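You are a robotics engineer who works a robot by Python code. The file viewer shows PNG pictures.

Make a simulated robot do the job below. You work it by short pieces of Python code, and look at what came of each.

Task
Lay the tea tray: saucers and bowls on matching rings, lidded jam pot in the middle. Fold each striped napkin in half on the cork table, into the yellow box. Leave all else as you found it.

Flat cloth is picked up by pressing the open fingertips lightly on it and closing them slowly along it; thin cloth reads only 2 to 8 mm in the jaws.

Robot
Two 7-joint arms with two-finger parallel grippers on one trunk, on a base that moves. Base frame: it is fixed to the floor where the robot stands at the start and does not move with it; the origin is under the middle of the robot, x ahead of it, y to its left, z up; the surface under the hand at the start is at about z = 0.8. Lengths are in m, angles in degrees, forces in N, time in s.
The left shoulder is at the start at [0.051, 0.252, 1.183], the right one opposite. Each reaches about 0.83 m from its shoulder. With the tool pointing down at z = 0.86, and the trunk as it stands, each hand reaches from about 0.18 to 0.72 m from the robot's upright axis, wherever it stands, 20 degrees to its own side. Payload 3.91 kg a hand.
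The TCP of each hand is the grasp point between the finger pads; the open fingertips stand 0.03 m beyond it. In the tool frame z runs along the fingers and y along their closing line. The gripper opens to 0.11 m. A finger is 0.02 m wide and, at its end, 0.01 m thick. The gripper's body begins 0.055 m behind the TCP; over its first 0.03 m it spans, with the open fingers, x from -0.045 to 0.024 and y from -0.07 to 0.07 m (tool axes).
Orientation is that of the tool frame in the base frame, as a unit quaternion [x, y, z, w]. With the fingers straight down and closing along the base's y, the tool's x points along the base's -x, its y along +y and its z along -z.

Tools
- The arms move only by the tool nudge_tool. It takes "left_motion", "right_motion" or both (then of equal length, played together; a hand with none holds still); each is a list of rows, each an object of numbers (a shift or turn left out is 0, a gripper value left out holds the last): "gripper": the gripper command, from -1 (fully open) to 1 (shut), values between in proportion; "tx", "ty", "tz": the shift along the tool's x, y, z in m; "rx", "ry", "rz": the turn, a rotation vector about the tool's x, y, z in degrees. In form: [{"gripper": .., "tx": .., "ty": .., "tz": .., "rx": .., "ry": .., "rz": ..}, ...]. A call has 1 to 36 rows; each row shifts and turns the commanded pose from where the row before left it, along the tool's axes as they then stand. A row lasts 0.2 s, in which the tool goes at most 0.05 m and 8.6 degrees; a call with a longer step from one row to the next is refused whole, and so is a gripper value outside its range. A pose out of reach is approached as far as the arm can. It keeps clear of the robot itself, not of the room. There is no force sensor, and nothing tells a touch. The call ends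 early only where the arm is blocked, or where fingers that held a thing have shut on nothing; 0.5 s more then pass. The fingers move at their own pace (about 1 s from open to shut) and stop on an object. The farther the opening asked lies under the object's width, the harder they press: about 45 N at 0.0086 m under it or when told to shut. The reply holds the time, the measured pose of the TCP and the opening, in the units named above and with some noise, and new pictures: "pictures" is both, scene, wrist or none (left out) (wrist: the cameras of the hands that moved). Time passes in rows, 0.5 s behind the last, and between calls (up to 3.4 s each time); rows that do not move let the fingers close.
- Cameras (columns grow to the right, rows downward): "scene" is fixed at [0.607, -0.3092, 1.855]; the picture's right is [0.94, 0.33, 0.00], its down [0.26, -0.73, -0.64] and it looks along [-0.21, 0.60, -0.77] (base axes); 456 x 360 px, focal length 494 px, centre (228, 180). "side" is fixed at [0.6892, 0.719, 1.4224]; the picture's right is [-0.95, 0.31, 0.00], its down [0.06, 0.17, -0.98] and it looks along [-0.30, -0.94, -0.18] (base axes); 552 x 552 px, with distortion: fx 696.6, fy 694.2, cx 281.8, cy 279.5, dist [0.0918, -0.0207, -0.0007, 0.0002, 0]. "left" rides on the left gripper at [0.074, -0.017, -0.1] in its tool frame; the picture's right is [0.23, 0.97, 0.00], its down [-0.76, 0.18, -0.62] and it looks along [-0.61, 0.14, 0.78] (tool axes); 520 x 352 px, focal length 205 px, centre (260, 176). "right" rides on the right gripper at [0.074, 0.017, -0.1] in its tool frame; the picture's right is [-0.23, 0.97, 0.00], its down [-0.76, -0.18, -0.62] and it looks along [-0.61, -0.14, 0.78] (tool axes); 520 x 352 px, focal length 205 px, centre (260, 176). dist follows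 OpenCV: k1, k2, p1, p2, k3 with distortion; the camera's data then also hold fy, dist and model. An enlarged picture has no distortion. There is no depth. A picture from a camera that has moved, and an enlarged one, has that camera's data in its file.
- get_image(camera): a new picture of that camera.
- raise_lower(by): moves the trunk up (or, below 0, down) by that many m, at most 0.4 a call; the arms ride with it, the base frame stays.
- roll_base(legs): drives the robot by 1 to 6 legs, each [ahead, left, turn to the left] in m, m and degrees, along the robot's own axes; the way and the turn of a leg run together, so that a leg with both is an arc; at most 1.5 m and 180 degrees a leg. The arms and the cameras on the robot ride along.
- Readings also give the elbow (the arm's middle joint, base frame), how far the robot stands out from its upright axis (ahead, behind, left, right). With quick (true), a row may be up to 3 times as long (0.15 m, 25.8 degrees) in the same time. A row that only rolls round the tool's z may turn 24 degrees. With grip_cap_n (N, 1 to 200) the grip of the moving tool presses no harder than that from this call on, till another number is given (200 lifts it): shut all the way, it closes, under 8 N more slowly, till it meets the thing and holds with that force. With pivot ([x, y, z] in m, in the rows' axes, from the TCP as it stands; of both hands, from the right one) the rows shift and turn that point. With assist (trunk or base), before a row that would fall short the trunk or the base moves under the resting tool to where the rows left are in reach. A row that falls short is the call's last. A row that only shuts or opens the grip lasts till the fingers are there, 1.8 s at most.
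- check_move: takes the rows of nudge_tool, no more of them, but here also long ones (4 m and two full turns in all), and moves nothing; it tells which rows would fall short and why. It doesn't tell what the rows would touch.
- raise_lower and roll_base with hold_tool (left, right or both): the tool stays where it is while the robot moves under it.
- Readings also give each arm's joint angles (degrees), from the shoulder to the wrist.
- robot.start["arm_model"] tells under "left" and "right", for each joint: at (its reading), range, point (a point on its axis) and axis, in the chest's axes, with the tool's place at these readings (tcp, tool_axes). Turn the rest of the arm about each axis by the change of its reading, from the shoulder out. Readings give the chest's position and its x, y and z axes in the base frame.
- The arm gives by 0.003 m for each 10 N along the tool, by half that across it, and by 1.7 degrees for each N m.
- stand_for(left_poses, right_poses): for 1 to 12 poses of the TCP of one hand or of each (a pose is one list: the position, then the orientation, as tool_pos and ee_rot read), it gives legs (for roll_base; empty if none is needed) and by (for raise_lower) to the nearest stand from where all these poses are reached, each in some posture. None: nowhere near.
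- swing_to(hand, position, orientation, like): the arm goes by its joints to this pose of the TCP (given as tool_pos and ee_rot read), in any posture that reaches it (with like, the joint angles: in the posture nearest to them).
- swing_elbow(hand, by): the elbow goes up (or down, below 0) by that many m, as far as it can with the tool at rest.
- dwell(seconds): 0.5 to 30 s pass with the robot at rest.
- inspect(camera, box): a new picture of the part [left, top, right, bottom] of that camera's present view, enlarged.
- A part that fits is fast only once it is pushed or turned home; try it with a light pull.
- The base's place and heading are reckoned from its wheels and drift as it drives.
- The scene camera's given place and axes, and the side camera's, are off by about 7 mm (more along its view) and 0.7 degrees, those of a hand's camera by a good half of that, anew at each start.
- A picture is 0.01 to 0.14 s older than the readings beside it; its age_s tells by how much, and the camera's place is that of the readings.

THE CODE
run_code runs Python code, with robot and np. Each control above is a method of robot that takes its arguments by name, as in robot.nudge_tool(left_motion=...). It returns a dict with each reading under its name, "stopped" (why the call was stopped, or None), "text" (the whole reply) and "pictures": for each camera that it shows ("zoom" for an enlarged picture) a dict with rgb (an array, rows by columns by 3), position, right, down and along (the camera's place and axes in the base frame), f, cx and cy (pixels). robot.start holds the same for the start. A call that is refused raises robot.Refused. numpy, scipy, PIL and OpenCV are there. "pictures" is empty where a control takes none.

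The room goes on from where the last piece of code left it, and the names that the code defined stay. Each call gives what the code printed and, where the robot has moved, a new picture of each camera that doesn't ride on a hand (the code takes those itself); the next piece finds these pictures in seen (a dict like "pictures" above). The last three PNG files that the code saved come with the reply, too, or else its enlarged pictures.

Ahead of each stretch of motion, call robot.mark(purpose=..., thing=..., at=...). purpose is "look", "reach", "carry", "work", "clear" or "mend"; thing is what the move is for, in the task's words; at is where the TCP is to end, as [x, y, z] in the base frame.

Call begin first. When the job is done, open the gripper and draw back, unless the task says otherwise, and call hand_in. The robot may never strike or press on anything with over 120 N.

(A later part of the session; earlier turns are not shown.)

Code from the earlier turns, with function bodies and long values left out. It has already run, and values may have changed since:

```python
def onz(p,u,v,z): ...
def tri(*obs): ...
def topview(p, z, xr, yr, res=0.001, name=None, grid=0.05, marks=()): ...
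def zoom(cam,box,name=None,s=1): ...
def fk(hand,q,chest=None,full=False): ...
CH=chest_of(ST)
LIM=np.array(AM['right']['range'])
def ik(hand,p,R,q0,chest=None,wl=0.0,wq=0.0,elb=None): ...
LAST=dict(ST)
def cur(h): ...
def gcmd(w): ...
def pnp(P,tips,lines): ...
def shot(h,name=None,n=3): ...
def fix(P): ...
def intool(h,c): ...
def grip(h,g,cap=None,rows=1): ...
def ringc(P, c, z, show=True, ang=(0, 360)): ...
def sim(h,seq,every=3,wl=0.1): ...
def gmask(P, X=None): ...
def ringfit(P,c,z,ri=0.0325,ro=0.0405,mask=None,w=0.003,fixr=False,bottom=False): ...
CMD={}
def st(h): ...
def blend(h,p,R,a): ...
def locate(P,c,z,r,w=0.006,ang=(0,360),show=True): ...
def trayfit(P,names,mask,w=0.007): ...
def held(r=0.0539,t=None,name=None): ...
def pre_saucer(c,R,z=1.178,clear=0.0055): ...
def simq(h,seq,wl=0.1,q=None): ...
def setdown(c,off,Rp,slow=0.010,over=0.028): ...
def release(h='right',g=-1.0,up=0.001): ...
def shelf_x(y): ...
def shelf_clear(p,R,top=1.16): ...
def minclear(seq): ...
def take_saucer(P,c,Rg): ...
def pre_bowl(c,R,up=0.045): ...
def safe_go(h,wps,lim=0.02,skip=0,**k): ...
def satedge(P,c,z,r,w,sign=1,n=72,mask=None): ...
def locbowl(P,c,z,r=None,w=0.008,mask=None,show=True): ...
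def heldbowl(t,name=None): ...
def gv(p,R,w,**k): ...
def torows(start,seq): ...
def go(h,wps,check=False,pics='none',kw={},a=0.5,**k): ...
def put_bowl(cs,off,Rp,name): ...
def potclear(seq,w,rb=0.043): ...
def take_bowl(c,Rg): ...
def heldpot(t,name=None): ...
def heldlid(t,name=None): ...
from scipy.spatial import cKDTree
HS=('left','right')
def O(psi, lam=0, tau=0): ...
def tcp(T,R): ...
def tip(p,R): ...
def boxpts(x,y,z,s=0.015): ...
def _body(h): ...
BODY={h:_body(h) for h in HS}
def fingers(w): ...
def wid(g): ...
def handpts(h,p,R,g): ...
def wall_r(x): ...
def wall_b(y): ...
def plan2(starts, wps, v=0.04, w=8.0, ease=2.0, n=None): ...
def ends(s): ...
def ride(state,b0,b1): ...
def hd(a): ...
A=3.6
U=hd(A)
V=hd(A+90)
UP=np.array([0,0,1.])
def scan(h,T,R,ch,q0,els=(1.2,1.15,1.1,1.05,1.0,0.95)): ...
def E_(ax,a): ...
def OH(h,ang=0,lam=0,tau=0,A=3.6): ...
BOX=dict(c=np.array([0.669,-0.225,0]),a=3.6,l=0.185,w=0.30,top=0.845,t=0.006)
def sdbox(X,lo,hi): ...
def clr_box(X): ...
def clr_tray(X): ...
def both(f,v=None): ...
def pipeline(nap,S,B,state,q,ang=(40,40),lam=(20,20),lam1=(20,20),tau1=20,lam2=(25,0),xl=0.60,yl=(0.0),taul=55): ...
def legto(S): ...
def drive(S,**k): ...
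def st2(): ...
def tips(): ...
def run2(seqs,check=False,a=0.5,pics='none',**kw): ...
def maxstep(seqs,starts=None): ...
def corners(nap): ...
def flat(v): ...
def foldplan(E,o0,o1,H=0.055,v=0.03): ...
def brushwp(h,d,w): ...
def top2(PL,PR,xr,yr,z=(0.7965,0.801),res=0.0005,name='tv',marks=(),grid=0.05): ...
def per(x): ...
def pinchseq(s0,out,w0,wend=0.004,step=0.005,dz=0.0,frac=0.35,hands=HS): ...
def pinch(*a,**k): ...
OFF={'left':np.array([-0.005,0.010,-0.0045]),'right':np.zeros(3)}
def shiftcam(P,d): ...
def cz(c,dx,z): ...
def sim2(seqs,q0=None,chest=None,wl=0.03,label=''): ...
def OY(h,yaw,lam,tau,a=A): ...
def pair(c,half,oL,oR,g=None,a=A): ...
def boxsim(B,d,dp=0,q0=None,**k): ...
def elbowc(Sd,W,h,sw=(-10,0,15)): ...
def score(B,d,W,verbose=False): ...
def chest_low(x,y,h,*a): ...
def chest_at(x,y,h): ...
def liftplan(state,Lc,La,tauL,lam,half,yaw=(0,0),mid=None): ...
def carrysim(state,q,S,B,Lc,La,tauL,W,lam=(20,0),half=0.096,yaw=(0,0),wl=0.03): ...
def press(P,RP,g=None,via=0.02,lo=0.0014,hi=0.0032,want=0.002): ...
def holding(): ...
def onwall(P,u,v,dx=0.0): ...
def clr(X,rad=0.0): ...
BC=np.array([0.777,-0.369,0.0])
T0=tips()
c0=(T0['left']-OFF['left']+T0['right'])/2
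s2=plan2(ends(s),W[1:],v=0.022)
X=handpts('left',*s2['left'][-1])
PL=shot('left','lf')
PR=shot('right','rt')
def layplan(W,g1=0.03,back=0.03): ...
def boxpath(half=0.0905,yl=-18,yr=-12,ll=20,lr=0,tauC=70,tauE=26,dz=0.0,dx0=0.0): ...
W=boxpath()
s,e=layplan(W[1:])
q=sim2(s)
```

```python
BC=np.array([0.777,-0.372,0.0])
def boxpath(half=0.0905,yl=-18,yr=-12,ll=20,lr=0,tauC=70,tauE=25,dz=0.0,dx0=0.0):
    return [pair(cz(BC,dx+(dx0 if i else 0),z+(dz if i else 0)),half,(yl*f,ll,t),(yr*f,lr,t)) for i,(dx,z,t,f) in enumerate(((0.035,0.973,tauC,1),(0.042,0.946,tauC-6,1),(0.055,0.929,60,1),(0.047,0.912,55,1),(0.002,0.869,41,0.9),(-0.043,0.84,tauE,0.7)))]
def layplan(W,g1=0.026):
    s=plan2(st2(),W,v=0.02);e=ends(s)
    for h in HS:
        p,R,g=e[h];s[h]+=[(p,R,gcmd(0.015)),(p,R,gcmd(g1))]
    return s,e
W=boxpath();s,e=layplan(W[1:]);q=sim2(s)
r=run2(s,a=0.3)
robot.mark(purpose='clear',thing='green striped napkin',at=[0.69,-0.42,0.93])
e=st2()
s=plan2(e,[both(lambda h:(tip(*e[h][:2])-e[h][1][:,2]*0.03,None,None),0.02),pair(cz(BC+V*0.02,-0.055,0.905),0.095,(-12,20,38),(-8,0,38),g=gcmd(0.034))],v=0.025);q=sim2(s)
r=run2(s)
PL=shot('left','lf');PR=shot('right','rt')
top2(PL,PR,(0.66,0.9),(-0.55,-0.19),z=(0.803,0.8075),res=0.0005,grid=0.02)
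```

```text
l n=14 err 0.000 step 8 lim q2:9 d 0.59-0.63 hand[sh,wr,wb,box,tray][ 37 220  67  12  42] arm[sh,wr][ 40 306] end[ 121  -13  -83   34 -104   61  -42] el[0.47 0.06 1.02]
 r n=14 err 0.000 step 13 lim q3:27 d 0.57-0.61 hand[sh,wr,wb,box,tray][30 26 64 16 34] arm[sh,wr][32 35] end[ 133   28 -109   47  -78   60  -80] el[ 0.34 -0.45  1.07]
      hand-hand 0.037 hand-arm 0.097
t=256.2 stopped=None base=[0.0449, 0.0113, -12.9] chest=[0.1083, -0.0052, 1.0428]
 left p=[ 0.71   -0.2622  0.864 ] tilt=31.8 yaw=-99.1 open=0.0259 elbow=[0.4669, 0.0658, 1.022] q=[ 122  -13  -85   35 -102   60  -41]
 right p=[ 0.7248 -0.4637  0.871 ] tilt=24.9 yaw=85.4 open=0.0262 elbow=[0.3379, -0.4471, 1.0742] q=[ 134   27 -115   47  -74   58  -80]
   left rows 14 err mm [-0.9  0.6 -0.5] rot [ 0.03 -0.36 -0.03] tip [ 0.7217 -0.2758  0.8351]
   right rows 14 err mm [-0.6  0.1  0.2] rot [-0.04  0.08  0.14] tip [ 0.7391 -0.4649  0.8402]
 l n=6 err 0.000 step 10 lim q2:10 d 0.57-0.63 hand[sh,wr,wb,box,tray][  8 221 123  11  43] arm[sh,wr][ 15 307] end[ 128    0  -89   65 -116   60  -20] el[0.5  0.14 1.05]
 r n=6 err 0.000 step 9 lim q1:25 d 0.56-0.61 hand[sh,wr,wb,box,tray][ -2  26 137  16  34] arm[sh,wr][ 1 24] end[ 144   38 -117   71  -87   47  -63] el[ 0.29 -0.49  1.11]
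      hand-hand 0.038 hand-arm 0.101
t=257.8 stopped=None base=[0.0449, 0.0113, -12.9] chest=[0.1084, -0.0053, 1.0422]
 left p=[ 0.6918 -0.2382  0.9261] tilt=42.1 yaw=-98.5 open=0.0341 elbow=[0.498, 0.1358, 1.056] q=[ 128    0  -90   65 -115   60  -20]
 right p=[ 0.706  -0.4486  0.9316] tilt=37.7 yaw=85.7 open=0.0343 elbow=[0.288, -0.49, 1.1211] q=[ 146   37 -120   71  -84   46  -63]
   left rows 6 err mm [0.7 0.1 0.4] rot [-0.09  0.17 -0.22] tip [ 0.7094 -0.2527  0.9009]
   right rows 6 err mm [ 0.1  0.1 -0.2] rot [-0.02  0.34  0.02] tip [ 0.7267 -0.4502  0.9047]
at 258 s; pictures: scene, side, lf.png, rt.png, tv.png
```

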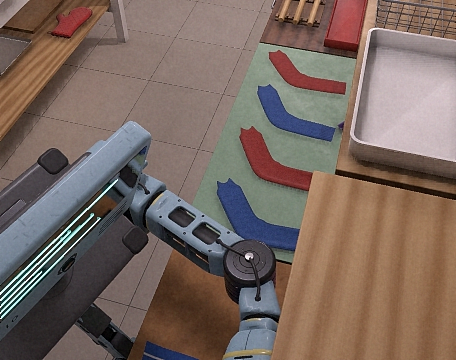

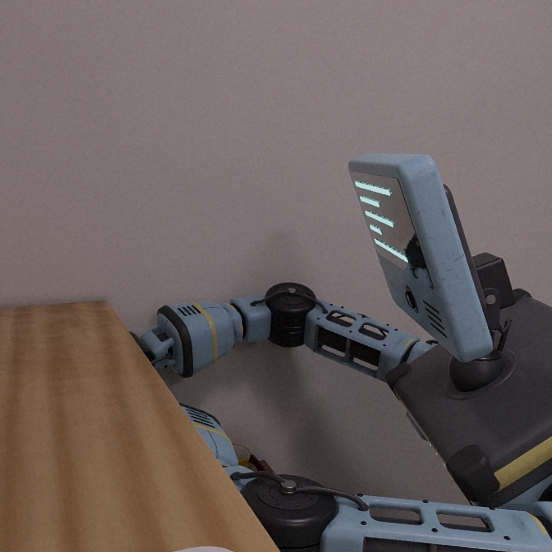

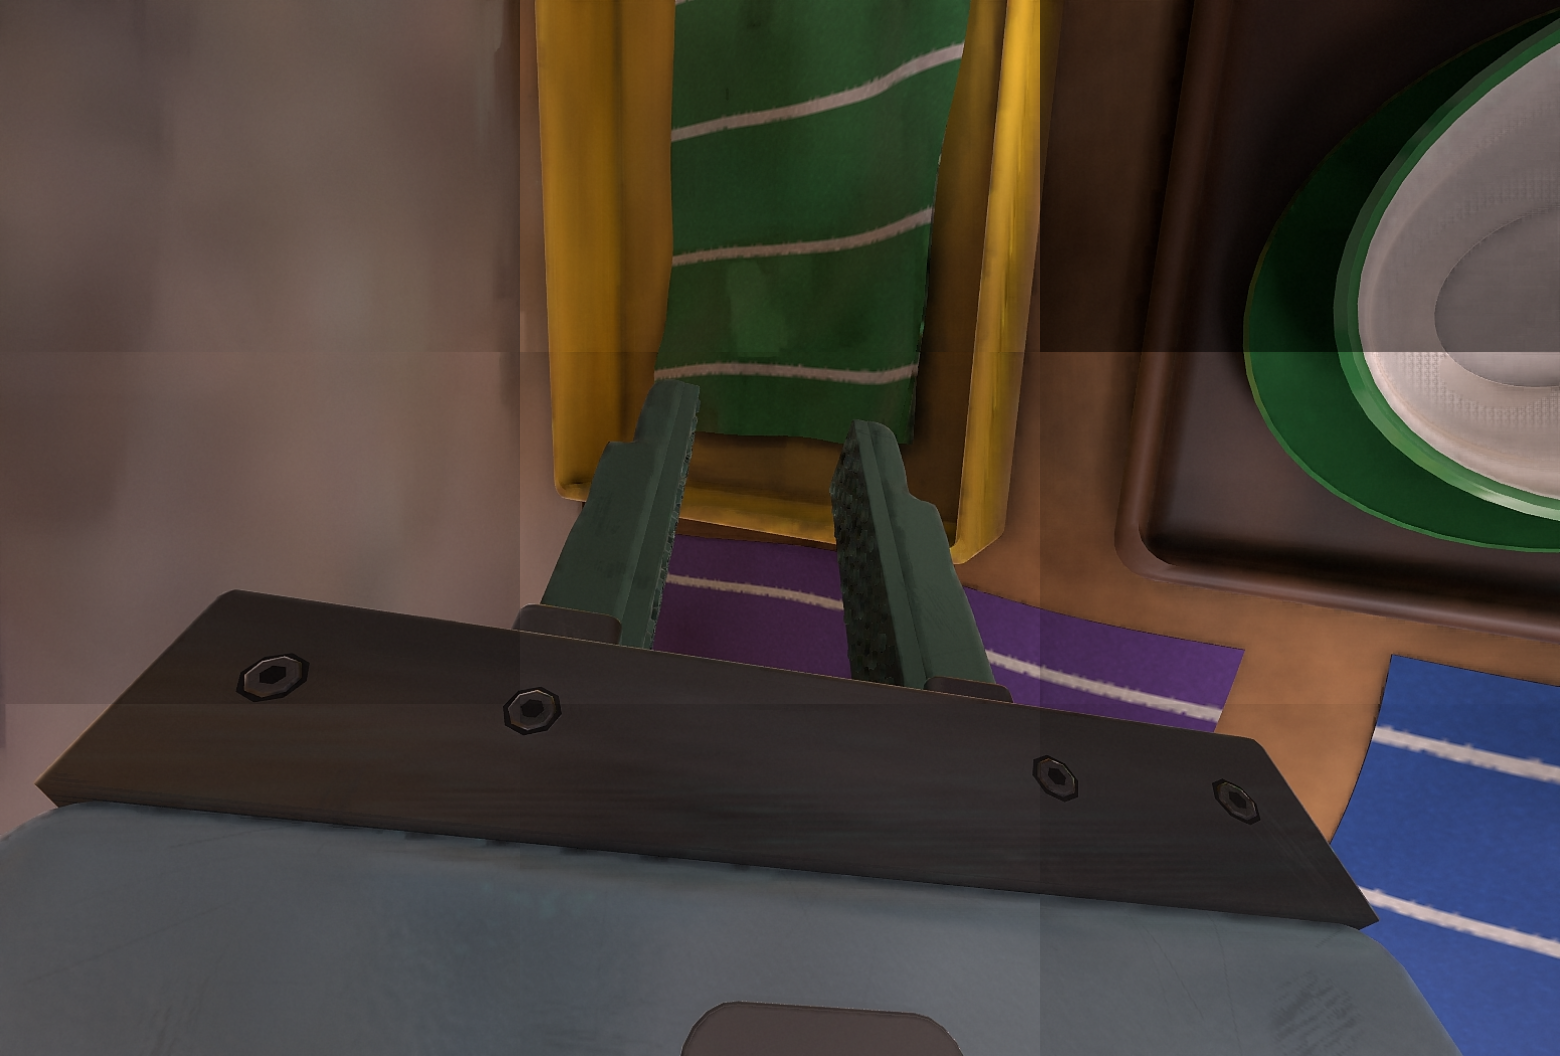

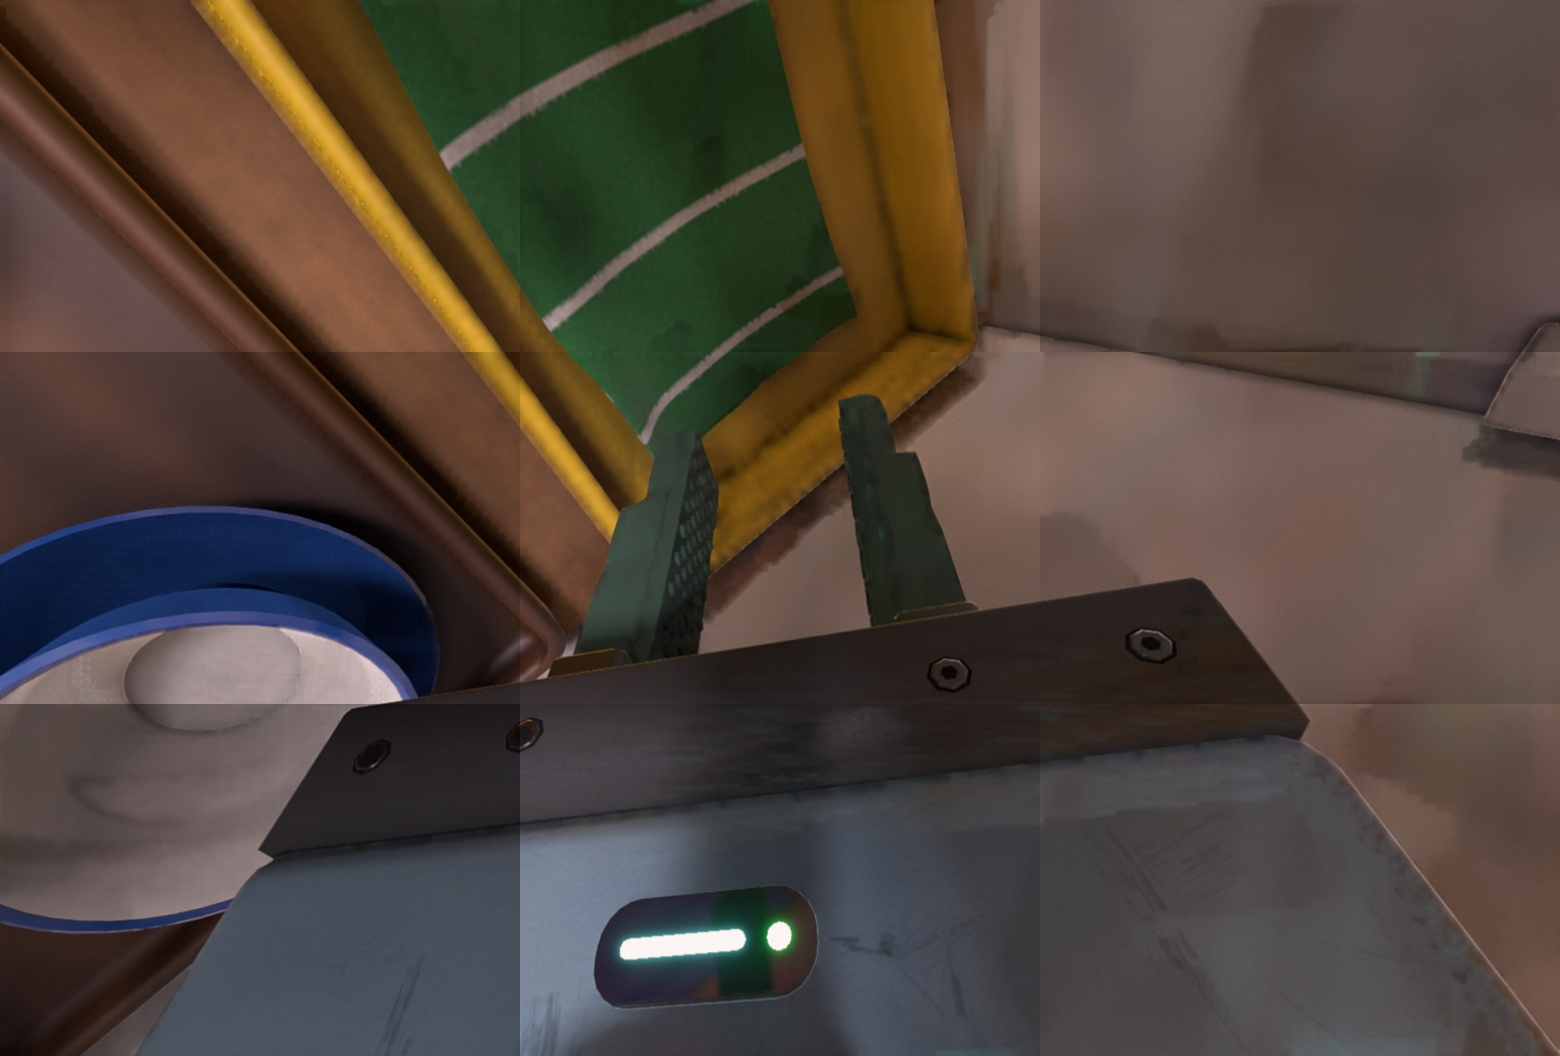

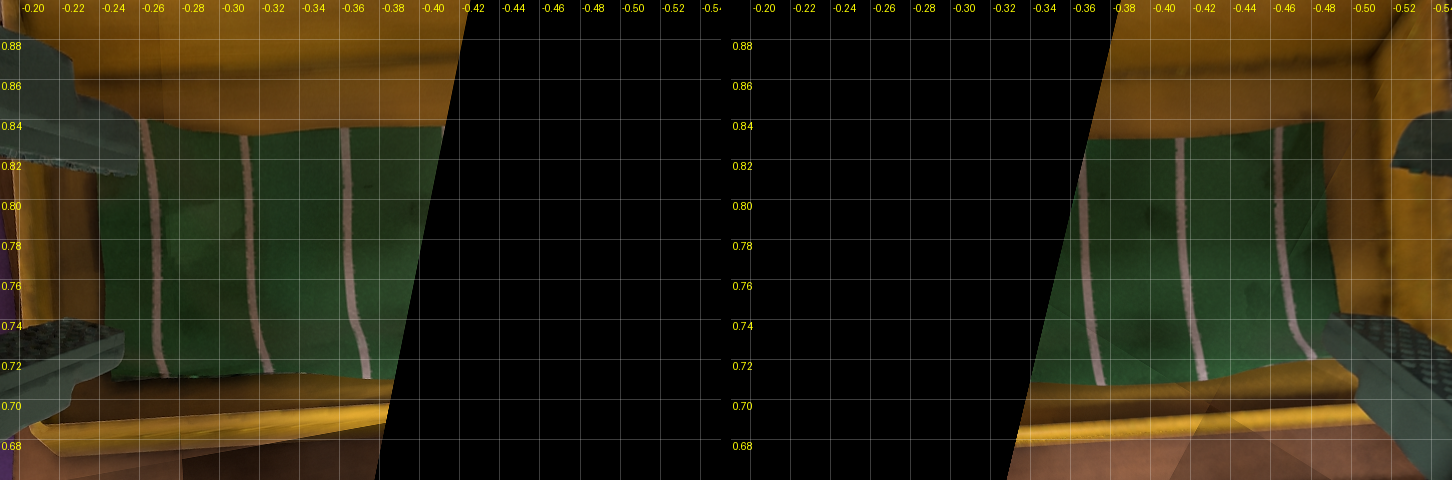

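```python
def _body(h):
    c=0.017 if h=='right' else -0.017;a=np.radians(np.arange(0,360,20))
    W=np.array([[r*np.cos(t),r*np.sin(t),z] for t in a for z,r in((-0.13,0.048),(-0.15,0.05),(-0.17,0.052),(-0.19,0.054),(-0.21,0.05),(-0.225,0.042),(-0.24,0.02))])
    return np.concatenate([boxpts((-0.045,0.024),(-0.07,0.07),(-0.085,-0.055)),boxpts((-0.045,0.04),(-0.06,0.06),(-0.125,-0.085)),boxpts((0.055,0.1),(c-0.022,c+0.022),(-0.125,-0.088)),W])
BODY={h:_body(h) for h in HS}
def sim2(seqs,q0=None,chest=None,wl=0.03,label=''):
    global MINC
    chest=chest or CH;res={};arm={};allc=[];bad=False
    for h in HS:
        q=np.array(LAST[h+'_joint angles'] if q0 is None else q0[h],float);Qs=[q];E=[];C=[];CA=[];Dd=[];arm[h]=[]
        for p,R,g in seqs[h]:
            q,e,er,el,wr=ik(h,p,R,q,chest=chest,wl=wl,wq=0.3);Qs.append(q);E.append(e+np.radians(er)*0.1)
            pts=fk(h,q,chest,True)[2];t=np.linspace(0,0.85,8)[:,None];fa=pts[3]+t*(pts[5]-pts[3]);X=handpts(h,p,R,g)
            C.append(list(clr(X))+[clr_box(X),clr_tray(X)]);CA.append(clr(fa,0.053)[:2]);Dd.append(np.linalg.norm(pts[5]-pts[1]));arm[h].append(fa)
        Qs=np.array(Qs);res[h]=q;mg=np.minimum(Qs[1:]-LIM[:,0],LIM[:,1]-Qs[1:]).min(0);j=mg.argmin();mm=lambda a:(np.min(a,0)*1000).round().astype(int)
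        stp=np.abs(np.diff(Qs,axis=0)).max();allc+=[np.min(C),np.min(CA)];bad|=max(E)>0.001 or stp>22
        print('%s %s n=%d err %.3f step %d lim q%d:%d d %.2f-%.2f hand[sh,wr,wb,box,tray]%s arm[sh,wr]%s end%s el%s'%(label,h[0],len(E),max(E),stp,j+1,mg[j],min(Dd),max(Dd),mm(C),mm(CA),q.round().astype(int),el.round(2)))
    hh=min(cKDTree(handpts('left',*a)).query(handpts('right',*b))[0].min() for a,b in zip(seqs['left'],seqs['right']))
    aa=min(min(cKDTree(a).query(handpts('right',*b))[0].min() for a,b in zip(arm['left'],seqs['right'])),min(cKDTree(a).query(handpts('left',*b))[0].min() for a,b in zip(arm['right'],seqs['left'])))-0.053
    MINC=-1 if bad else min(allc+[hh-0.01,aa]);print('      hand-hand %.3f hand-arm %.3f min %.3f'%(hh,aa,MINC))
    return res
def safe2(seqs,lim=0.01,**k):
    sim2(seqs)
    if MINC<lim: print('NOT MOVED');return None
    return run2(seqs,**k)
def foldarc(state,half,dirn,lam,tauH,tauE,a=A,zH=0.936,dxH=0.0,w1=0.04):
    # from the pinch on the middle line: up till both halves hang, then down along dirn*U so that they lie on each other
    T0={h:tip(*state[h][:2]) for h in HS};c0=(T0['left']-OFF['left']+T0['right'])/2;u=hd(a)
    def c(d,z): x=c0+u*(d*dirn+dxH*min(1,(z-0.8)/0.11) if d<=0 else d*dirn+dxH);x[2]=z;return x
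    pr=lambda d,z,t,g=None:pair(c(d,z),half,(0,lam[0],t),(0,lam[1],t),g,a=a)
    s=plan2(state,[both(lambda h:(T0[h]+UP*0.015,None,None),0.015),pr(0,0.87,tauH*0.6),pr(0,zH,tauH),pr(0.006,zH+0.002,tauH)+(0.008,),pr(0.02,0.912,tauH-0.15*(tauH-tauE)),pr(0.07,0.864,(tauH+tauE)/2),pr(0.122,0.826,tauE)],v=0.025,w=7)
    e=ends(s)
    for h in HS:
        p,R,g=e[h];s[h]+=[(p,R,gcmd(0.016)),(p,R,gcmd(0.03))]
    s2=plan2(ends(s),[pr(0.122+0.018,0.83,0,gcmd(w1))],v=0.012,w=7,ease=1)
    for h in HS:s[h]+=[(p,R,gcmd(w1)) for p,R,g in s2[h]]
    return s
def pressplan(state,P,RP,g=None,via=0.016):
    return plan2(state,[both(lambda h:(P[h]+UP*via,RP[h],g),0.02),both(lambda h:(P[h]+UP*0.007,None,None),0.012),both(lambda h:(P[h],None,None),0.005)])
cB=np.array([0.436,-0.092,0.855]);T0=tips()
s=plan2(st2(),[pair([0.675,-0.29,0.905],0.095,(-10,20,44),(-6,0,44)),pair([0.59,-0.16,0.905],0.095,(-5,20,36),(-3,3,36)),pair([0.49,-0.10,0.875],0.095,(0,20,14),(0,4,14)),pair(cB,0.095,(0,20,0),(0,4,0),g=gcmd(0.038))],v=0.04);sH=s
for h in HS: s[h]=[(p,R,gcmd(0.038)) for p,R,g in s[h]]
q=sim2(s,label='hover');maxstep(s)
w=pair(cz(cB,0,0.80),0.095,(0,20,0),(0,4,0));s=pressplan(ends(s),dict(zip(HS,[x[0] for x in w])),dict(zip(HS,[x[1] for x in w])));q=sim2(s,q,label='press')
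s=foldarc(ends(s),0.094,1,(20,4),10,0);q=sim2(s,q,label='fold');maxstep(s,{h:s[h][0] for h in HS})
```

```text
hover l n=13 err 0.000 step 12 lim q4:5 d 0.28-0.57 hand[sh,wr,wb,box,tray][ 16 257 159  37  59] arm[sh,wr][ 17 391] end[125  45 -85 139 -92  75  21] el[0.48 0.39 1.04]
hover r n=13 err 0.000 step 11 lim q1:14 d 0.38-0.55 hand[sh,wr,wb,box,tray][  7  50 158  42  21] arm[sh,wr][27 16] end[ 152   32 -113  118  -70   70  -28] el[ 0.3  -0.46  1.16]
      hand-hand 0.049 hand-arm 0.131 min 0.007
left max row 0.039 m 7.6 deg; right max row 0.039 m 7.6 deg; 
press l n=7 err 0.000 step 3 lim q4:5 d 0.28-0.28 hand[sh,wr,wb,box,tray][118 524 383 295 221] arm[sh,wr][ 54 645] end[ 119   45  -90  139 -102   72   21] el[0.48 0.39 1.01]
press r n=7 err 0.000 step 2 lim q1:18 d 0.38-0.38 hand[sh,wr,wb,box,tray][105 308 376 161  30] arm[sh,wr][124  61] end[ 146   31 -116  119  -78   65  -25] el[ 0.31 -0.46  1.13]
      hand-hand 0.056 hand-arm 0.166 min 0.030
fold l n=21 err 0.000 step 4 lim q4:2 d 0.27-0.40 hand[sh,wr,wb,box,tray][ 47 520 243 244 222] arm[sh,wr][ 27 642] end[121  46 -85 113 -89  73  -7] el[0.48 0.39 1.02]
fold r n=21 err 0.000 step 6 lim q1:11 d 0.36-0.52 hand[sh,wr,wb,box,tray][ 31 306 236  70  30] arm[sh,wr][32 51] end[ 139   18 -109   83  -71   76  -46] el[ 0.36 -0.4   1.11]
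      hand-hand 0.054 hand-arm 0.156 min 0.027
left max row 0.024 m 2.6 deg; right max row 0.025 m 2.6 deg;
at 258 s; pictures: none, as the robot has not moved
```

```python
s=plan2(st2(),[pair([0.68,-0.28,0.903],0.095,(-10,20,46),(-6,0,47)),pair([0.61,-0.15,0.90],0.095,(-5,20,36),(-3,3,36)),pair([0.50,-0.10,0.875],0.095,(0,20,14),(0,4,14)),pair(cB,0.095,(0,20,0),(0,4,0))],v=0.04)
for h in HS: s[h]=[(p,R,gcmd(0.038)) for p,R,g in s[h]]
print([round(clr(handpts('right',*x))[0]*1000) for x in [st('right')]+s['right']])
run2(s,check=True)
robot.mark(purpose='reach',thing='blue striped napkin',at=[0.44,-0.187,0.835])
r=safe2(s,lim=0.006)
PL=shot('left');PR=shot('right','rt')
top2(PL,PR,(0.28,0.62),(-0.26,0.08),z=(0.796,0.8005),res=0.0005,grid=0.02)
```

```text
[2, 7, 25, 50, 59, 62, 65, 69, 76, 83, 90, 98, 103, 104]
13 rows: every row is in reach
 l n=13 err 0.000 step 12 lim q4:5 d 0.28-0.57 hand[sh,wr,wb,box,tray][ 17 258 159  36  59] arm[sh,wr][ 19 392] end[126  45 -85 139 -92  74  21] el[0.48 0.39 1.04]
 r n=13 err 0.000 step 14 lim q1:16 d 0.38-0.55 hand[sh,wr,wb,box,tray][  7  51 157  40  20] arm[sh,wr][27 17] end[ 151   32 -112  118  -71   70  -28] el[ 0.3  -0.46  1.16]
      hand-hand 0.049 hand-arm 0.131 min 0.007
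t=260.8 stopped=None base=[0.0449, 0.0113, -12.9] chest=[0.108, -0.0055, 1.0432]
 left p=[0.423  0.0227 0.8813] tilt=20.2 yaw=-86.3 open=0.0379 elbow=[0.476, 0.3909, 1.0491] q=[127  46 -87 139 -92  73  21]
 right p=[ 0.4417 -0.1895  0.8893] tilt=4.2 yaw=93.4 open=0.0382 elbow=[0.2989, -0.4679, 1.1461] q=[ 149   33 -110  118  -72   72  -27]
   left rows 13 err mm [-0.3  0.3 -1.1] rot [-0.22 -0.01  0.11] tip [0.4238 0.011  0.8494]
   right rows 13 err mm [-0.4 -0.3  0.4] rot [ 0.22  0.05 -0.19] tip [ 0.4415 -0.187   0.8554]
at 261 s; pictures: scene, side, rt.png, tv.png
```

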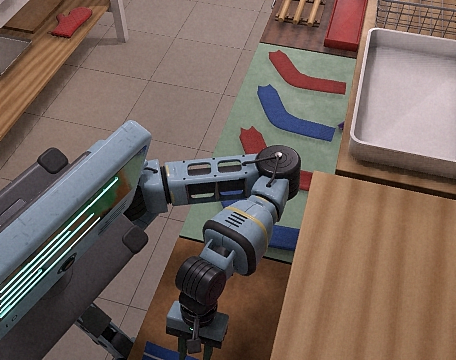

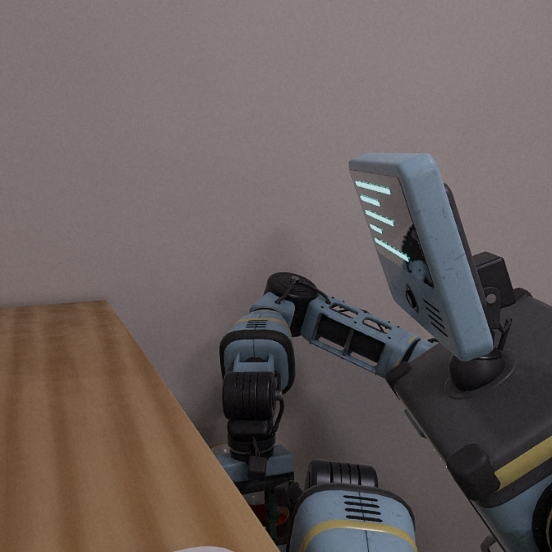

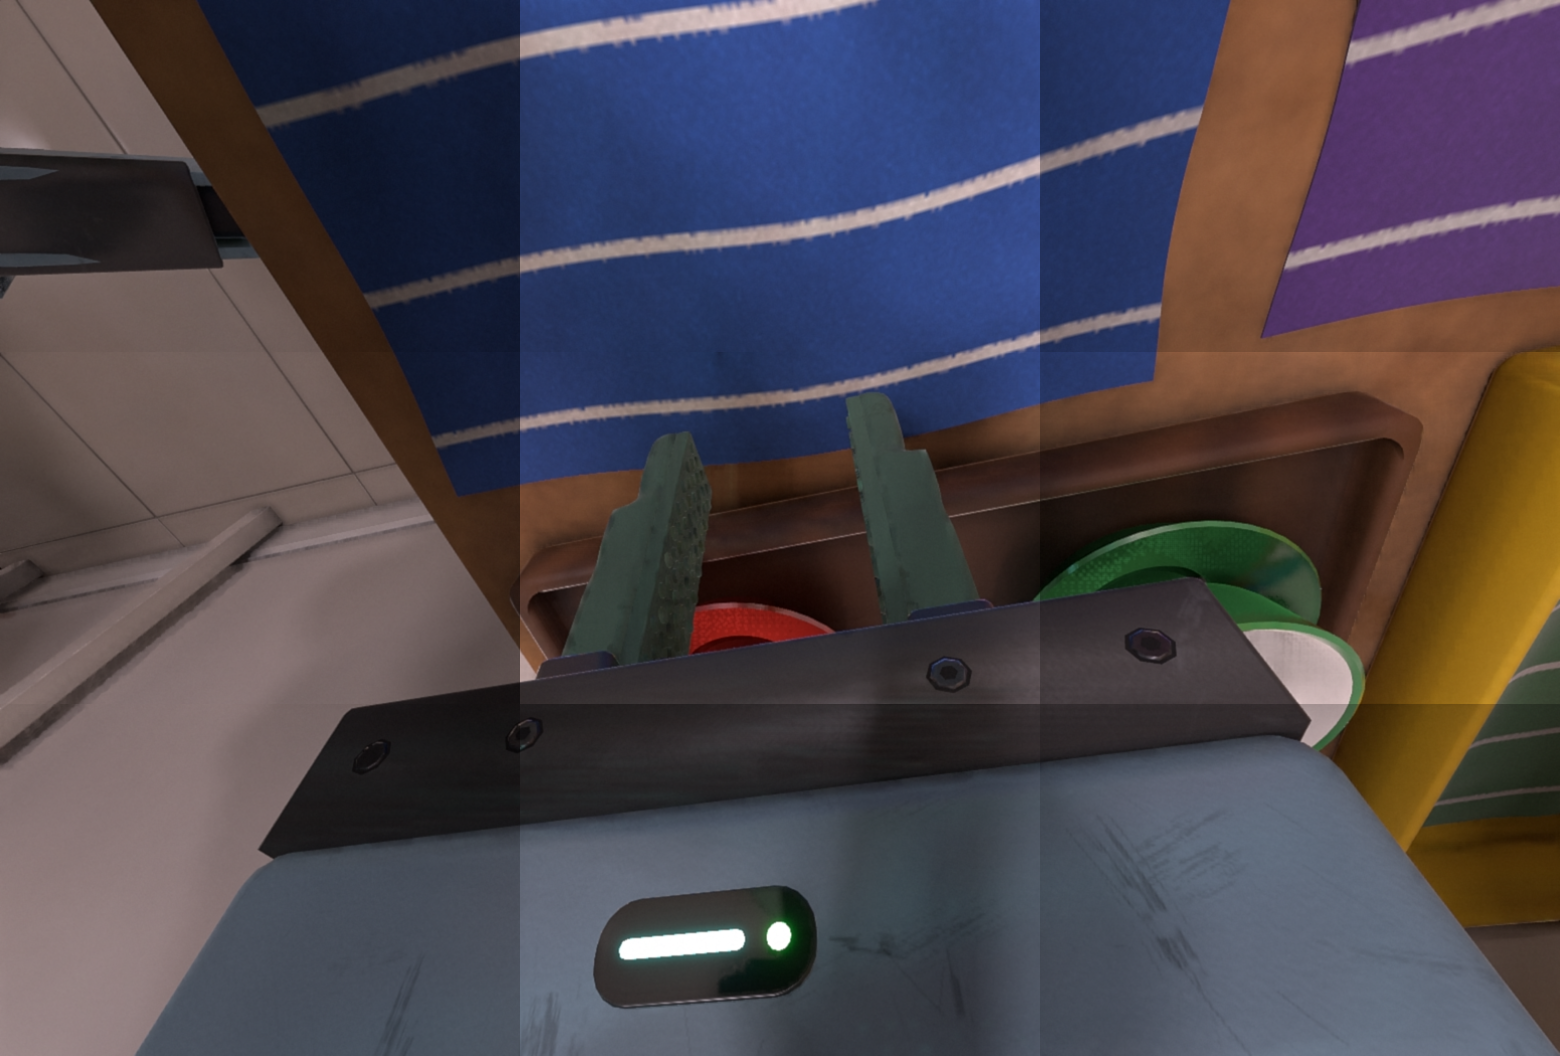

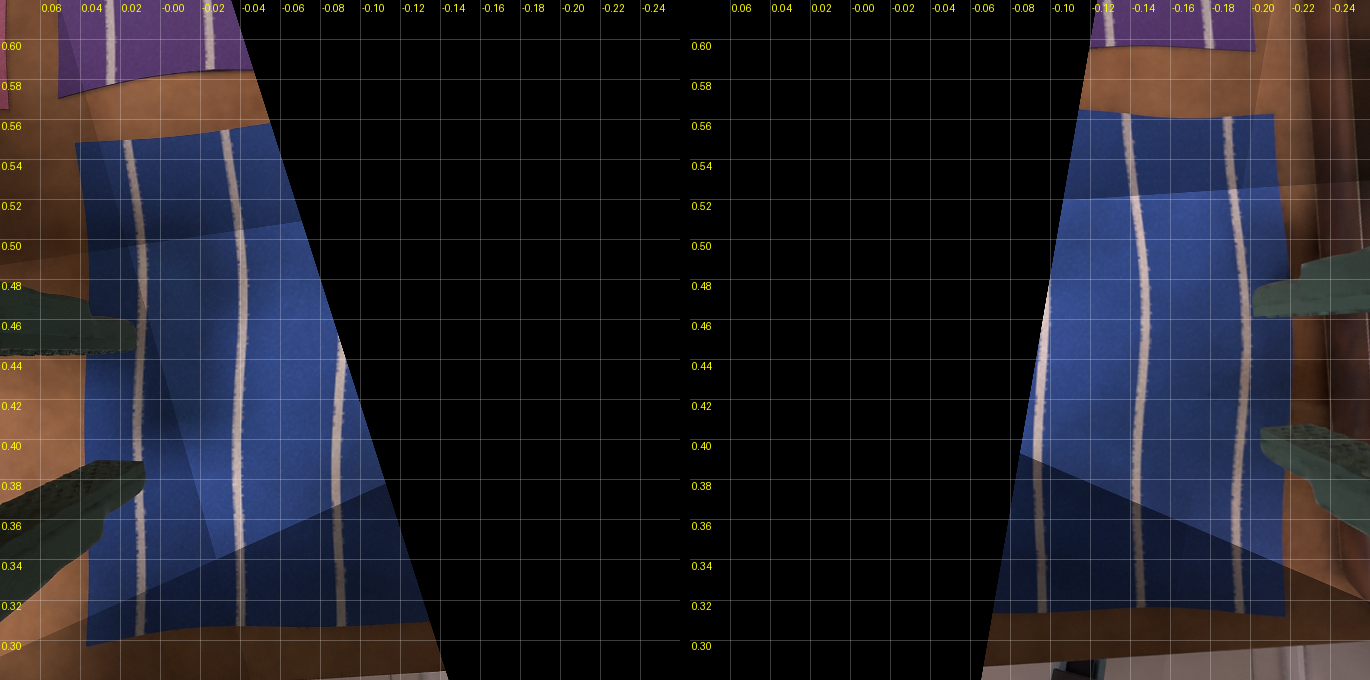

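```python
OFF['left']=np.array([-0.005,0.009,-0.0045])
def grab(P,RP,w0,out=None,frac=0.0,via=0.016):
    s=pressplan(st2(),P,RP,via=via)
    if safe2(s,lim=0.008,a=0.0) is None: return False
    ez={h:cur(h)[0][2]-CMD[h][0][2] for h in HS};print('ez',ez)
    if not all(0.0009<e<0.006 for e in ez.values()): print('NO CLEAR CONTACT');return False
    pinch(U if out is None else out,w0,dz={h:ez[h]-0.0021 for h in HS},frac=frac)
    print('holding',holding());return holding()
P={'left':np.array([0.4258,0.0065,0.7966]),'right':np.array([0.4375,-0.192,0.7975])};RP={'left':OY('left',-2,20,0),'right':OY('right',-3,4,0)}
robot.mark(purpose='reach',thing='blue striped napkin',at=[float(x) for x in tcp(P['right'],RP['right'])])
ok=grab(P,RP,0.038)
zoom('left',[170,60,350,182],'z1',2);zoom('right',[175,60,355,182],'z2',2)
if ok:
    s=foldarc(st2(),0.093,1,(20,4),-8,-4,dxH=-0.03);sim2(s);maxstep(s);run2(s,check=True)
```

```text
l n=7 err 0.000 step 2 lim q4:5 d 0.28-0.29 hand[sh,wr,wb,box,tray][118 518 379 292 217] arm[sh,wr][ 49 641] end[ 121   45  -92  137 -101   69   19] el[0.48 0.39 1.02]
 r n=7 err 0.000 step 2 lim q1:21 d 0.37-0.38 hand[sh,wr,wb,box,tray][105 303 377 168  23] arm[sh,wr][125  52] end[ 143   33 -114  120  -81   67  -21] el[ 0.31 -0.47  1.12]
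      hand-hand 0.057 hand-arm 0.167 min 0.023
t=262.3 stopped=None base=[0.0449, 0.0113, -12.9] chest=[0.1074, -0.0053, 1.0436]
 left p=[0.4262 0.0182 0.8318] tilt=20.3 yaw=-88.5 open=0.0379 elbow=[0.478, 0.3879, 1.021] q=[ 122   45  -93  138 -100   69   18]
 right p=[ 0.4378 -0.194   0.8337] tilt=4.1 yaw=90.7 open=0.0382 elbow=[0.308, -0.4691, 1.1227] q=[ 144   32 -115  120  -80   66  -22]
   left rows 7 err mm [0.7 0.1 3.3] rot [-0.28 -0.15 -0.09] tip [0.4266 0.0064 0.7999]
   right rows 7 err mm [0.3 0.4 2.3] rot [ 0.13 -0.11  0.13] tip [ 0.4378 -0.1915  0.7998]
ez {'left': np.float64(0.003250450893279133), 'right': np.float64(0.0022828222911659424)}
t=265.3 stopped=None base=[0.0449, 0.0113, -12.9] chest=[0.1075, -0.0051, 1.0435]
 left p=[0.4261 0.0185 0.8317] tilt=20.0 yaw=-88.7 open=0.0000 elbow=[0.4789, 0.387, 1.0211] q=[ 122   45  -93  137 -100   69   18]
 right p=[ 0.4386 -0.1935  0.8341] tilt=4.5 yaw=90.7 open=0.0019 elbow=[0.3069, -0.4701, 1.1221] q=[ 144   33 -114  120  -80   66  -22]
   left rows 8 err mm [0.6 0.4 2. ] rot [ 0.05 -0.19 -0.33] tip [0.4265 0.0069 0.7997]
   right rows 8 err mm [1.1 0.9 2.5] rot [ 0.46 -0.43  0.11] tip [ 0.4388 -0.1909  0.8002]
holding False
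at 265 s; pictures: scene, side, z1.png, z2.png
```

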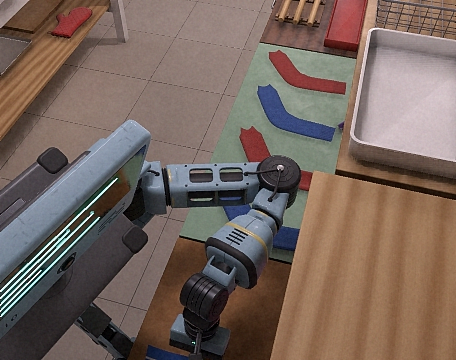

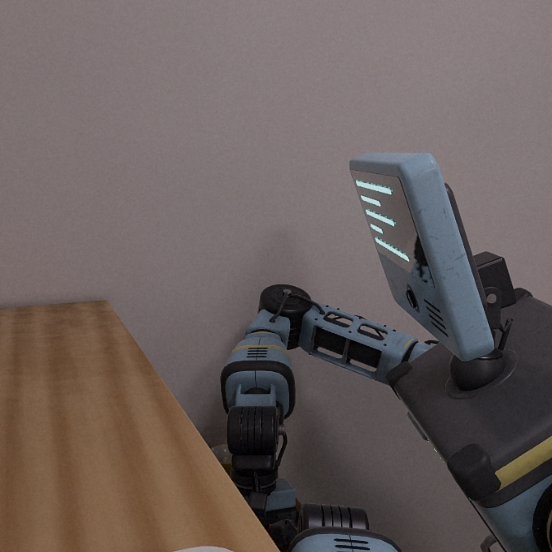

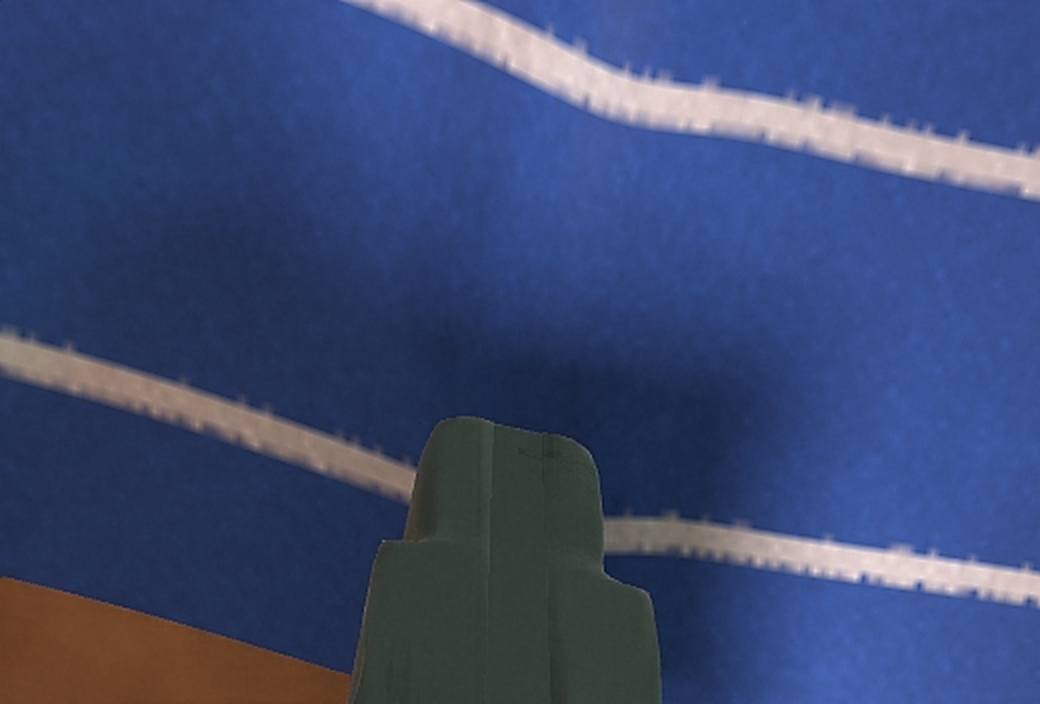

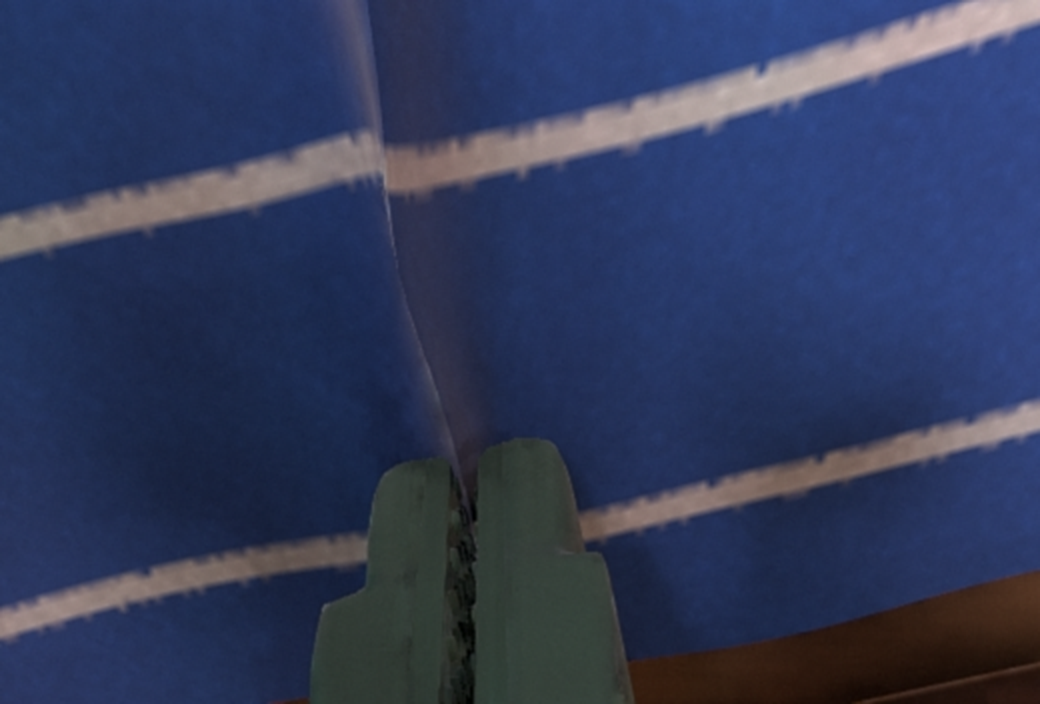

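```python
print(LAST['time'],{h:LAST[h+'_opening'] for h in HS},tips())
PL=shot('left','lf');PR=shot('right')
top2(PL,PR,(0.28,0.62),(-0.26,0.08),z=(0.7965,0.8005),res=0.0005,grid=0.02)
```

```text
265.3 {'left': 0.0, 'right': 0.0019} {'left': array([0.4265, 0.0069, 0.7997]), 'right': array([ 0.4388, -0.1909,  0.8002])}
at 265 s; pictures: lf.png, tv.png
```

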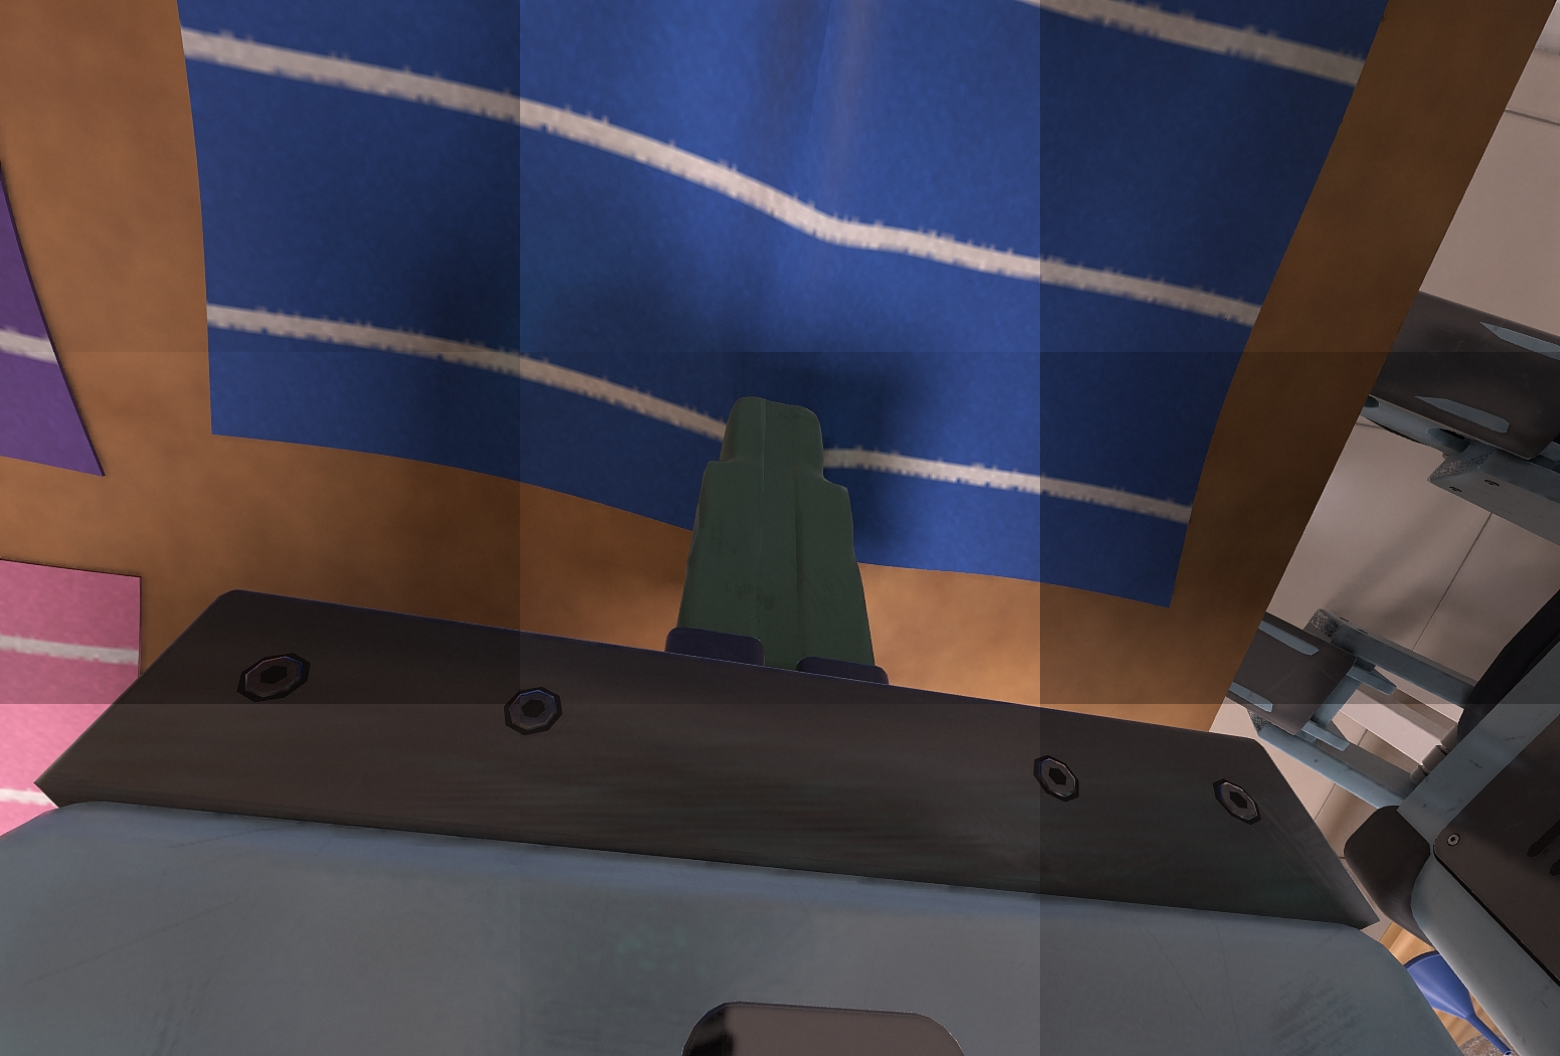

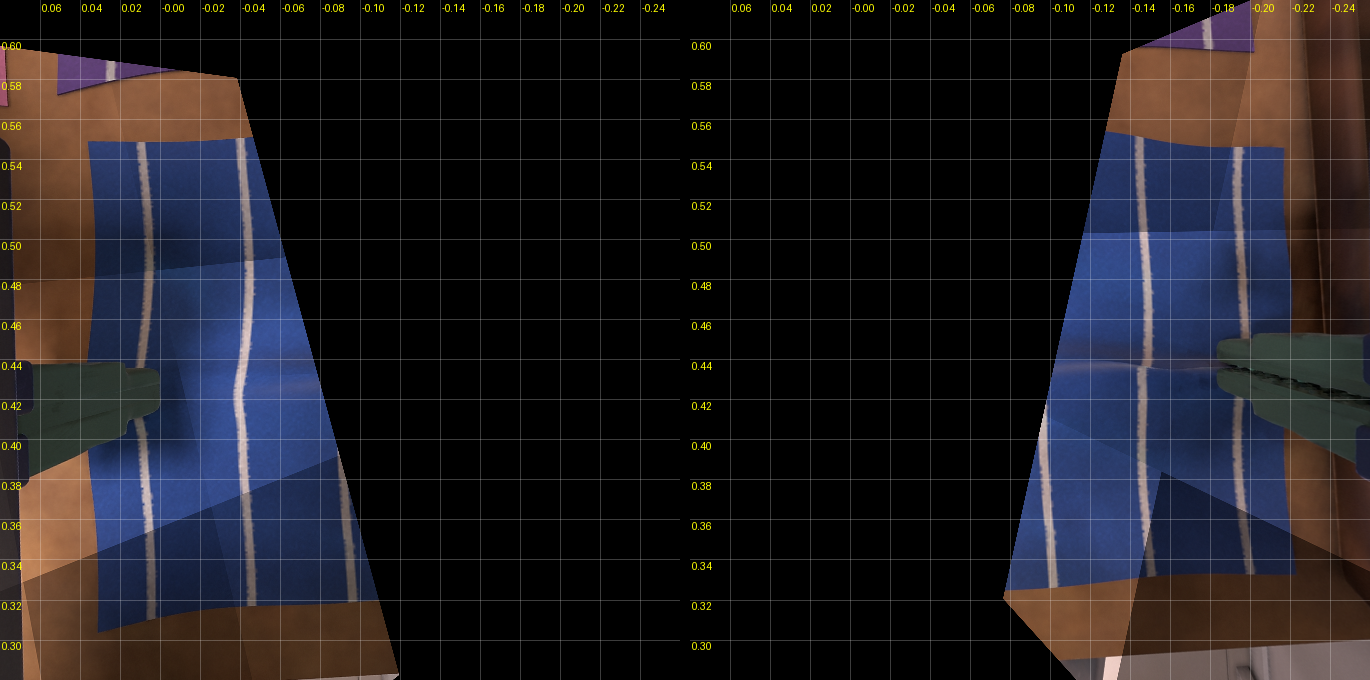

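```python
robot.mark(purpose='mend',thing='blue striped napkin',at=[0.429,0.012,0.832])
t0=tip(*st('left')[:2])
s=plan2(st2(),[((t0+UP*0.009,None,None),None,0.01),((np.array([0.429,0.007,0.812]),OY('left',-3,9,0),gcmd(0.042)),None,0.01)],w=5,ease=1)
s['left']=[(p,R,1.0 if i==0 else gcmd(0.042)) for i,(p,R,g) in enumerate(s['left'])]+[s['left'][-1]];s['right']+=[s['right'][-1]]
r=safe2(s,a=0.0)
PL=shot('left')
topview(PL,0.7965,(0.28,0.58),(-0.1,0.08),0.0004,'tv',grid=0.02,marks=[tips()['left'][:2]])
```

```text
l n=6 err 0.000 step 3 lim q4:6 d 0.29-0.32 hand[sh,wr,wb,box,tray][125 490 376 275 196] arm[sh,wr][ 38 599] end[127  36 -93 132 -92  79  19] el[0.5  0.34 1.05]
 r n=6 err 0.000 step 0 lim q4:24 d 0.37-0.37 hand[sh,wr,wb,box,tray][136 303 381 168  24] arm[sh,wr][148  53] end[ 143   33 -114  120  -80   67  -22] el[ 0.31 -0.47  1.12]
      hand-hand 0.031 hand-arm 0.134 min 0.021
t=266.7 stopped=None base=[0.0449, 0.0113, -12.9] chest=[0.1077, -0.0051, 1.0435]
 left p=[0.429  0.0128 0.8463] tilt=9.0 yaw=-89.3 open=0.0415 elbow=[0.497, 0.343, 1.0439] q=[127  37 -92 132 -92  79  19]
 right p=[ 0.4387 -0.1935  0.8341] tilt=4.3 yaw=90.7 open=0.0019 elbow=[0.308, -0.4702, 1.122] q=[ 144   33 -114  120  -80   66  -22]
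   left rows 6 err mm [0.1 0.5 0.7] rot [-0.   -0.03  0.05] tip [0.4291 0.0075 0.8127]
   right rows 6 err mm [1.2 0.9 2.5] rot [ 0.3  -0.27  0.12] tip [ 0.4388 -0.191   0.8002]
at 267 s; pictures: scene, side, tv.png
```

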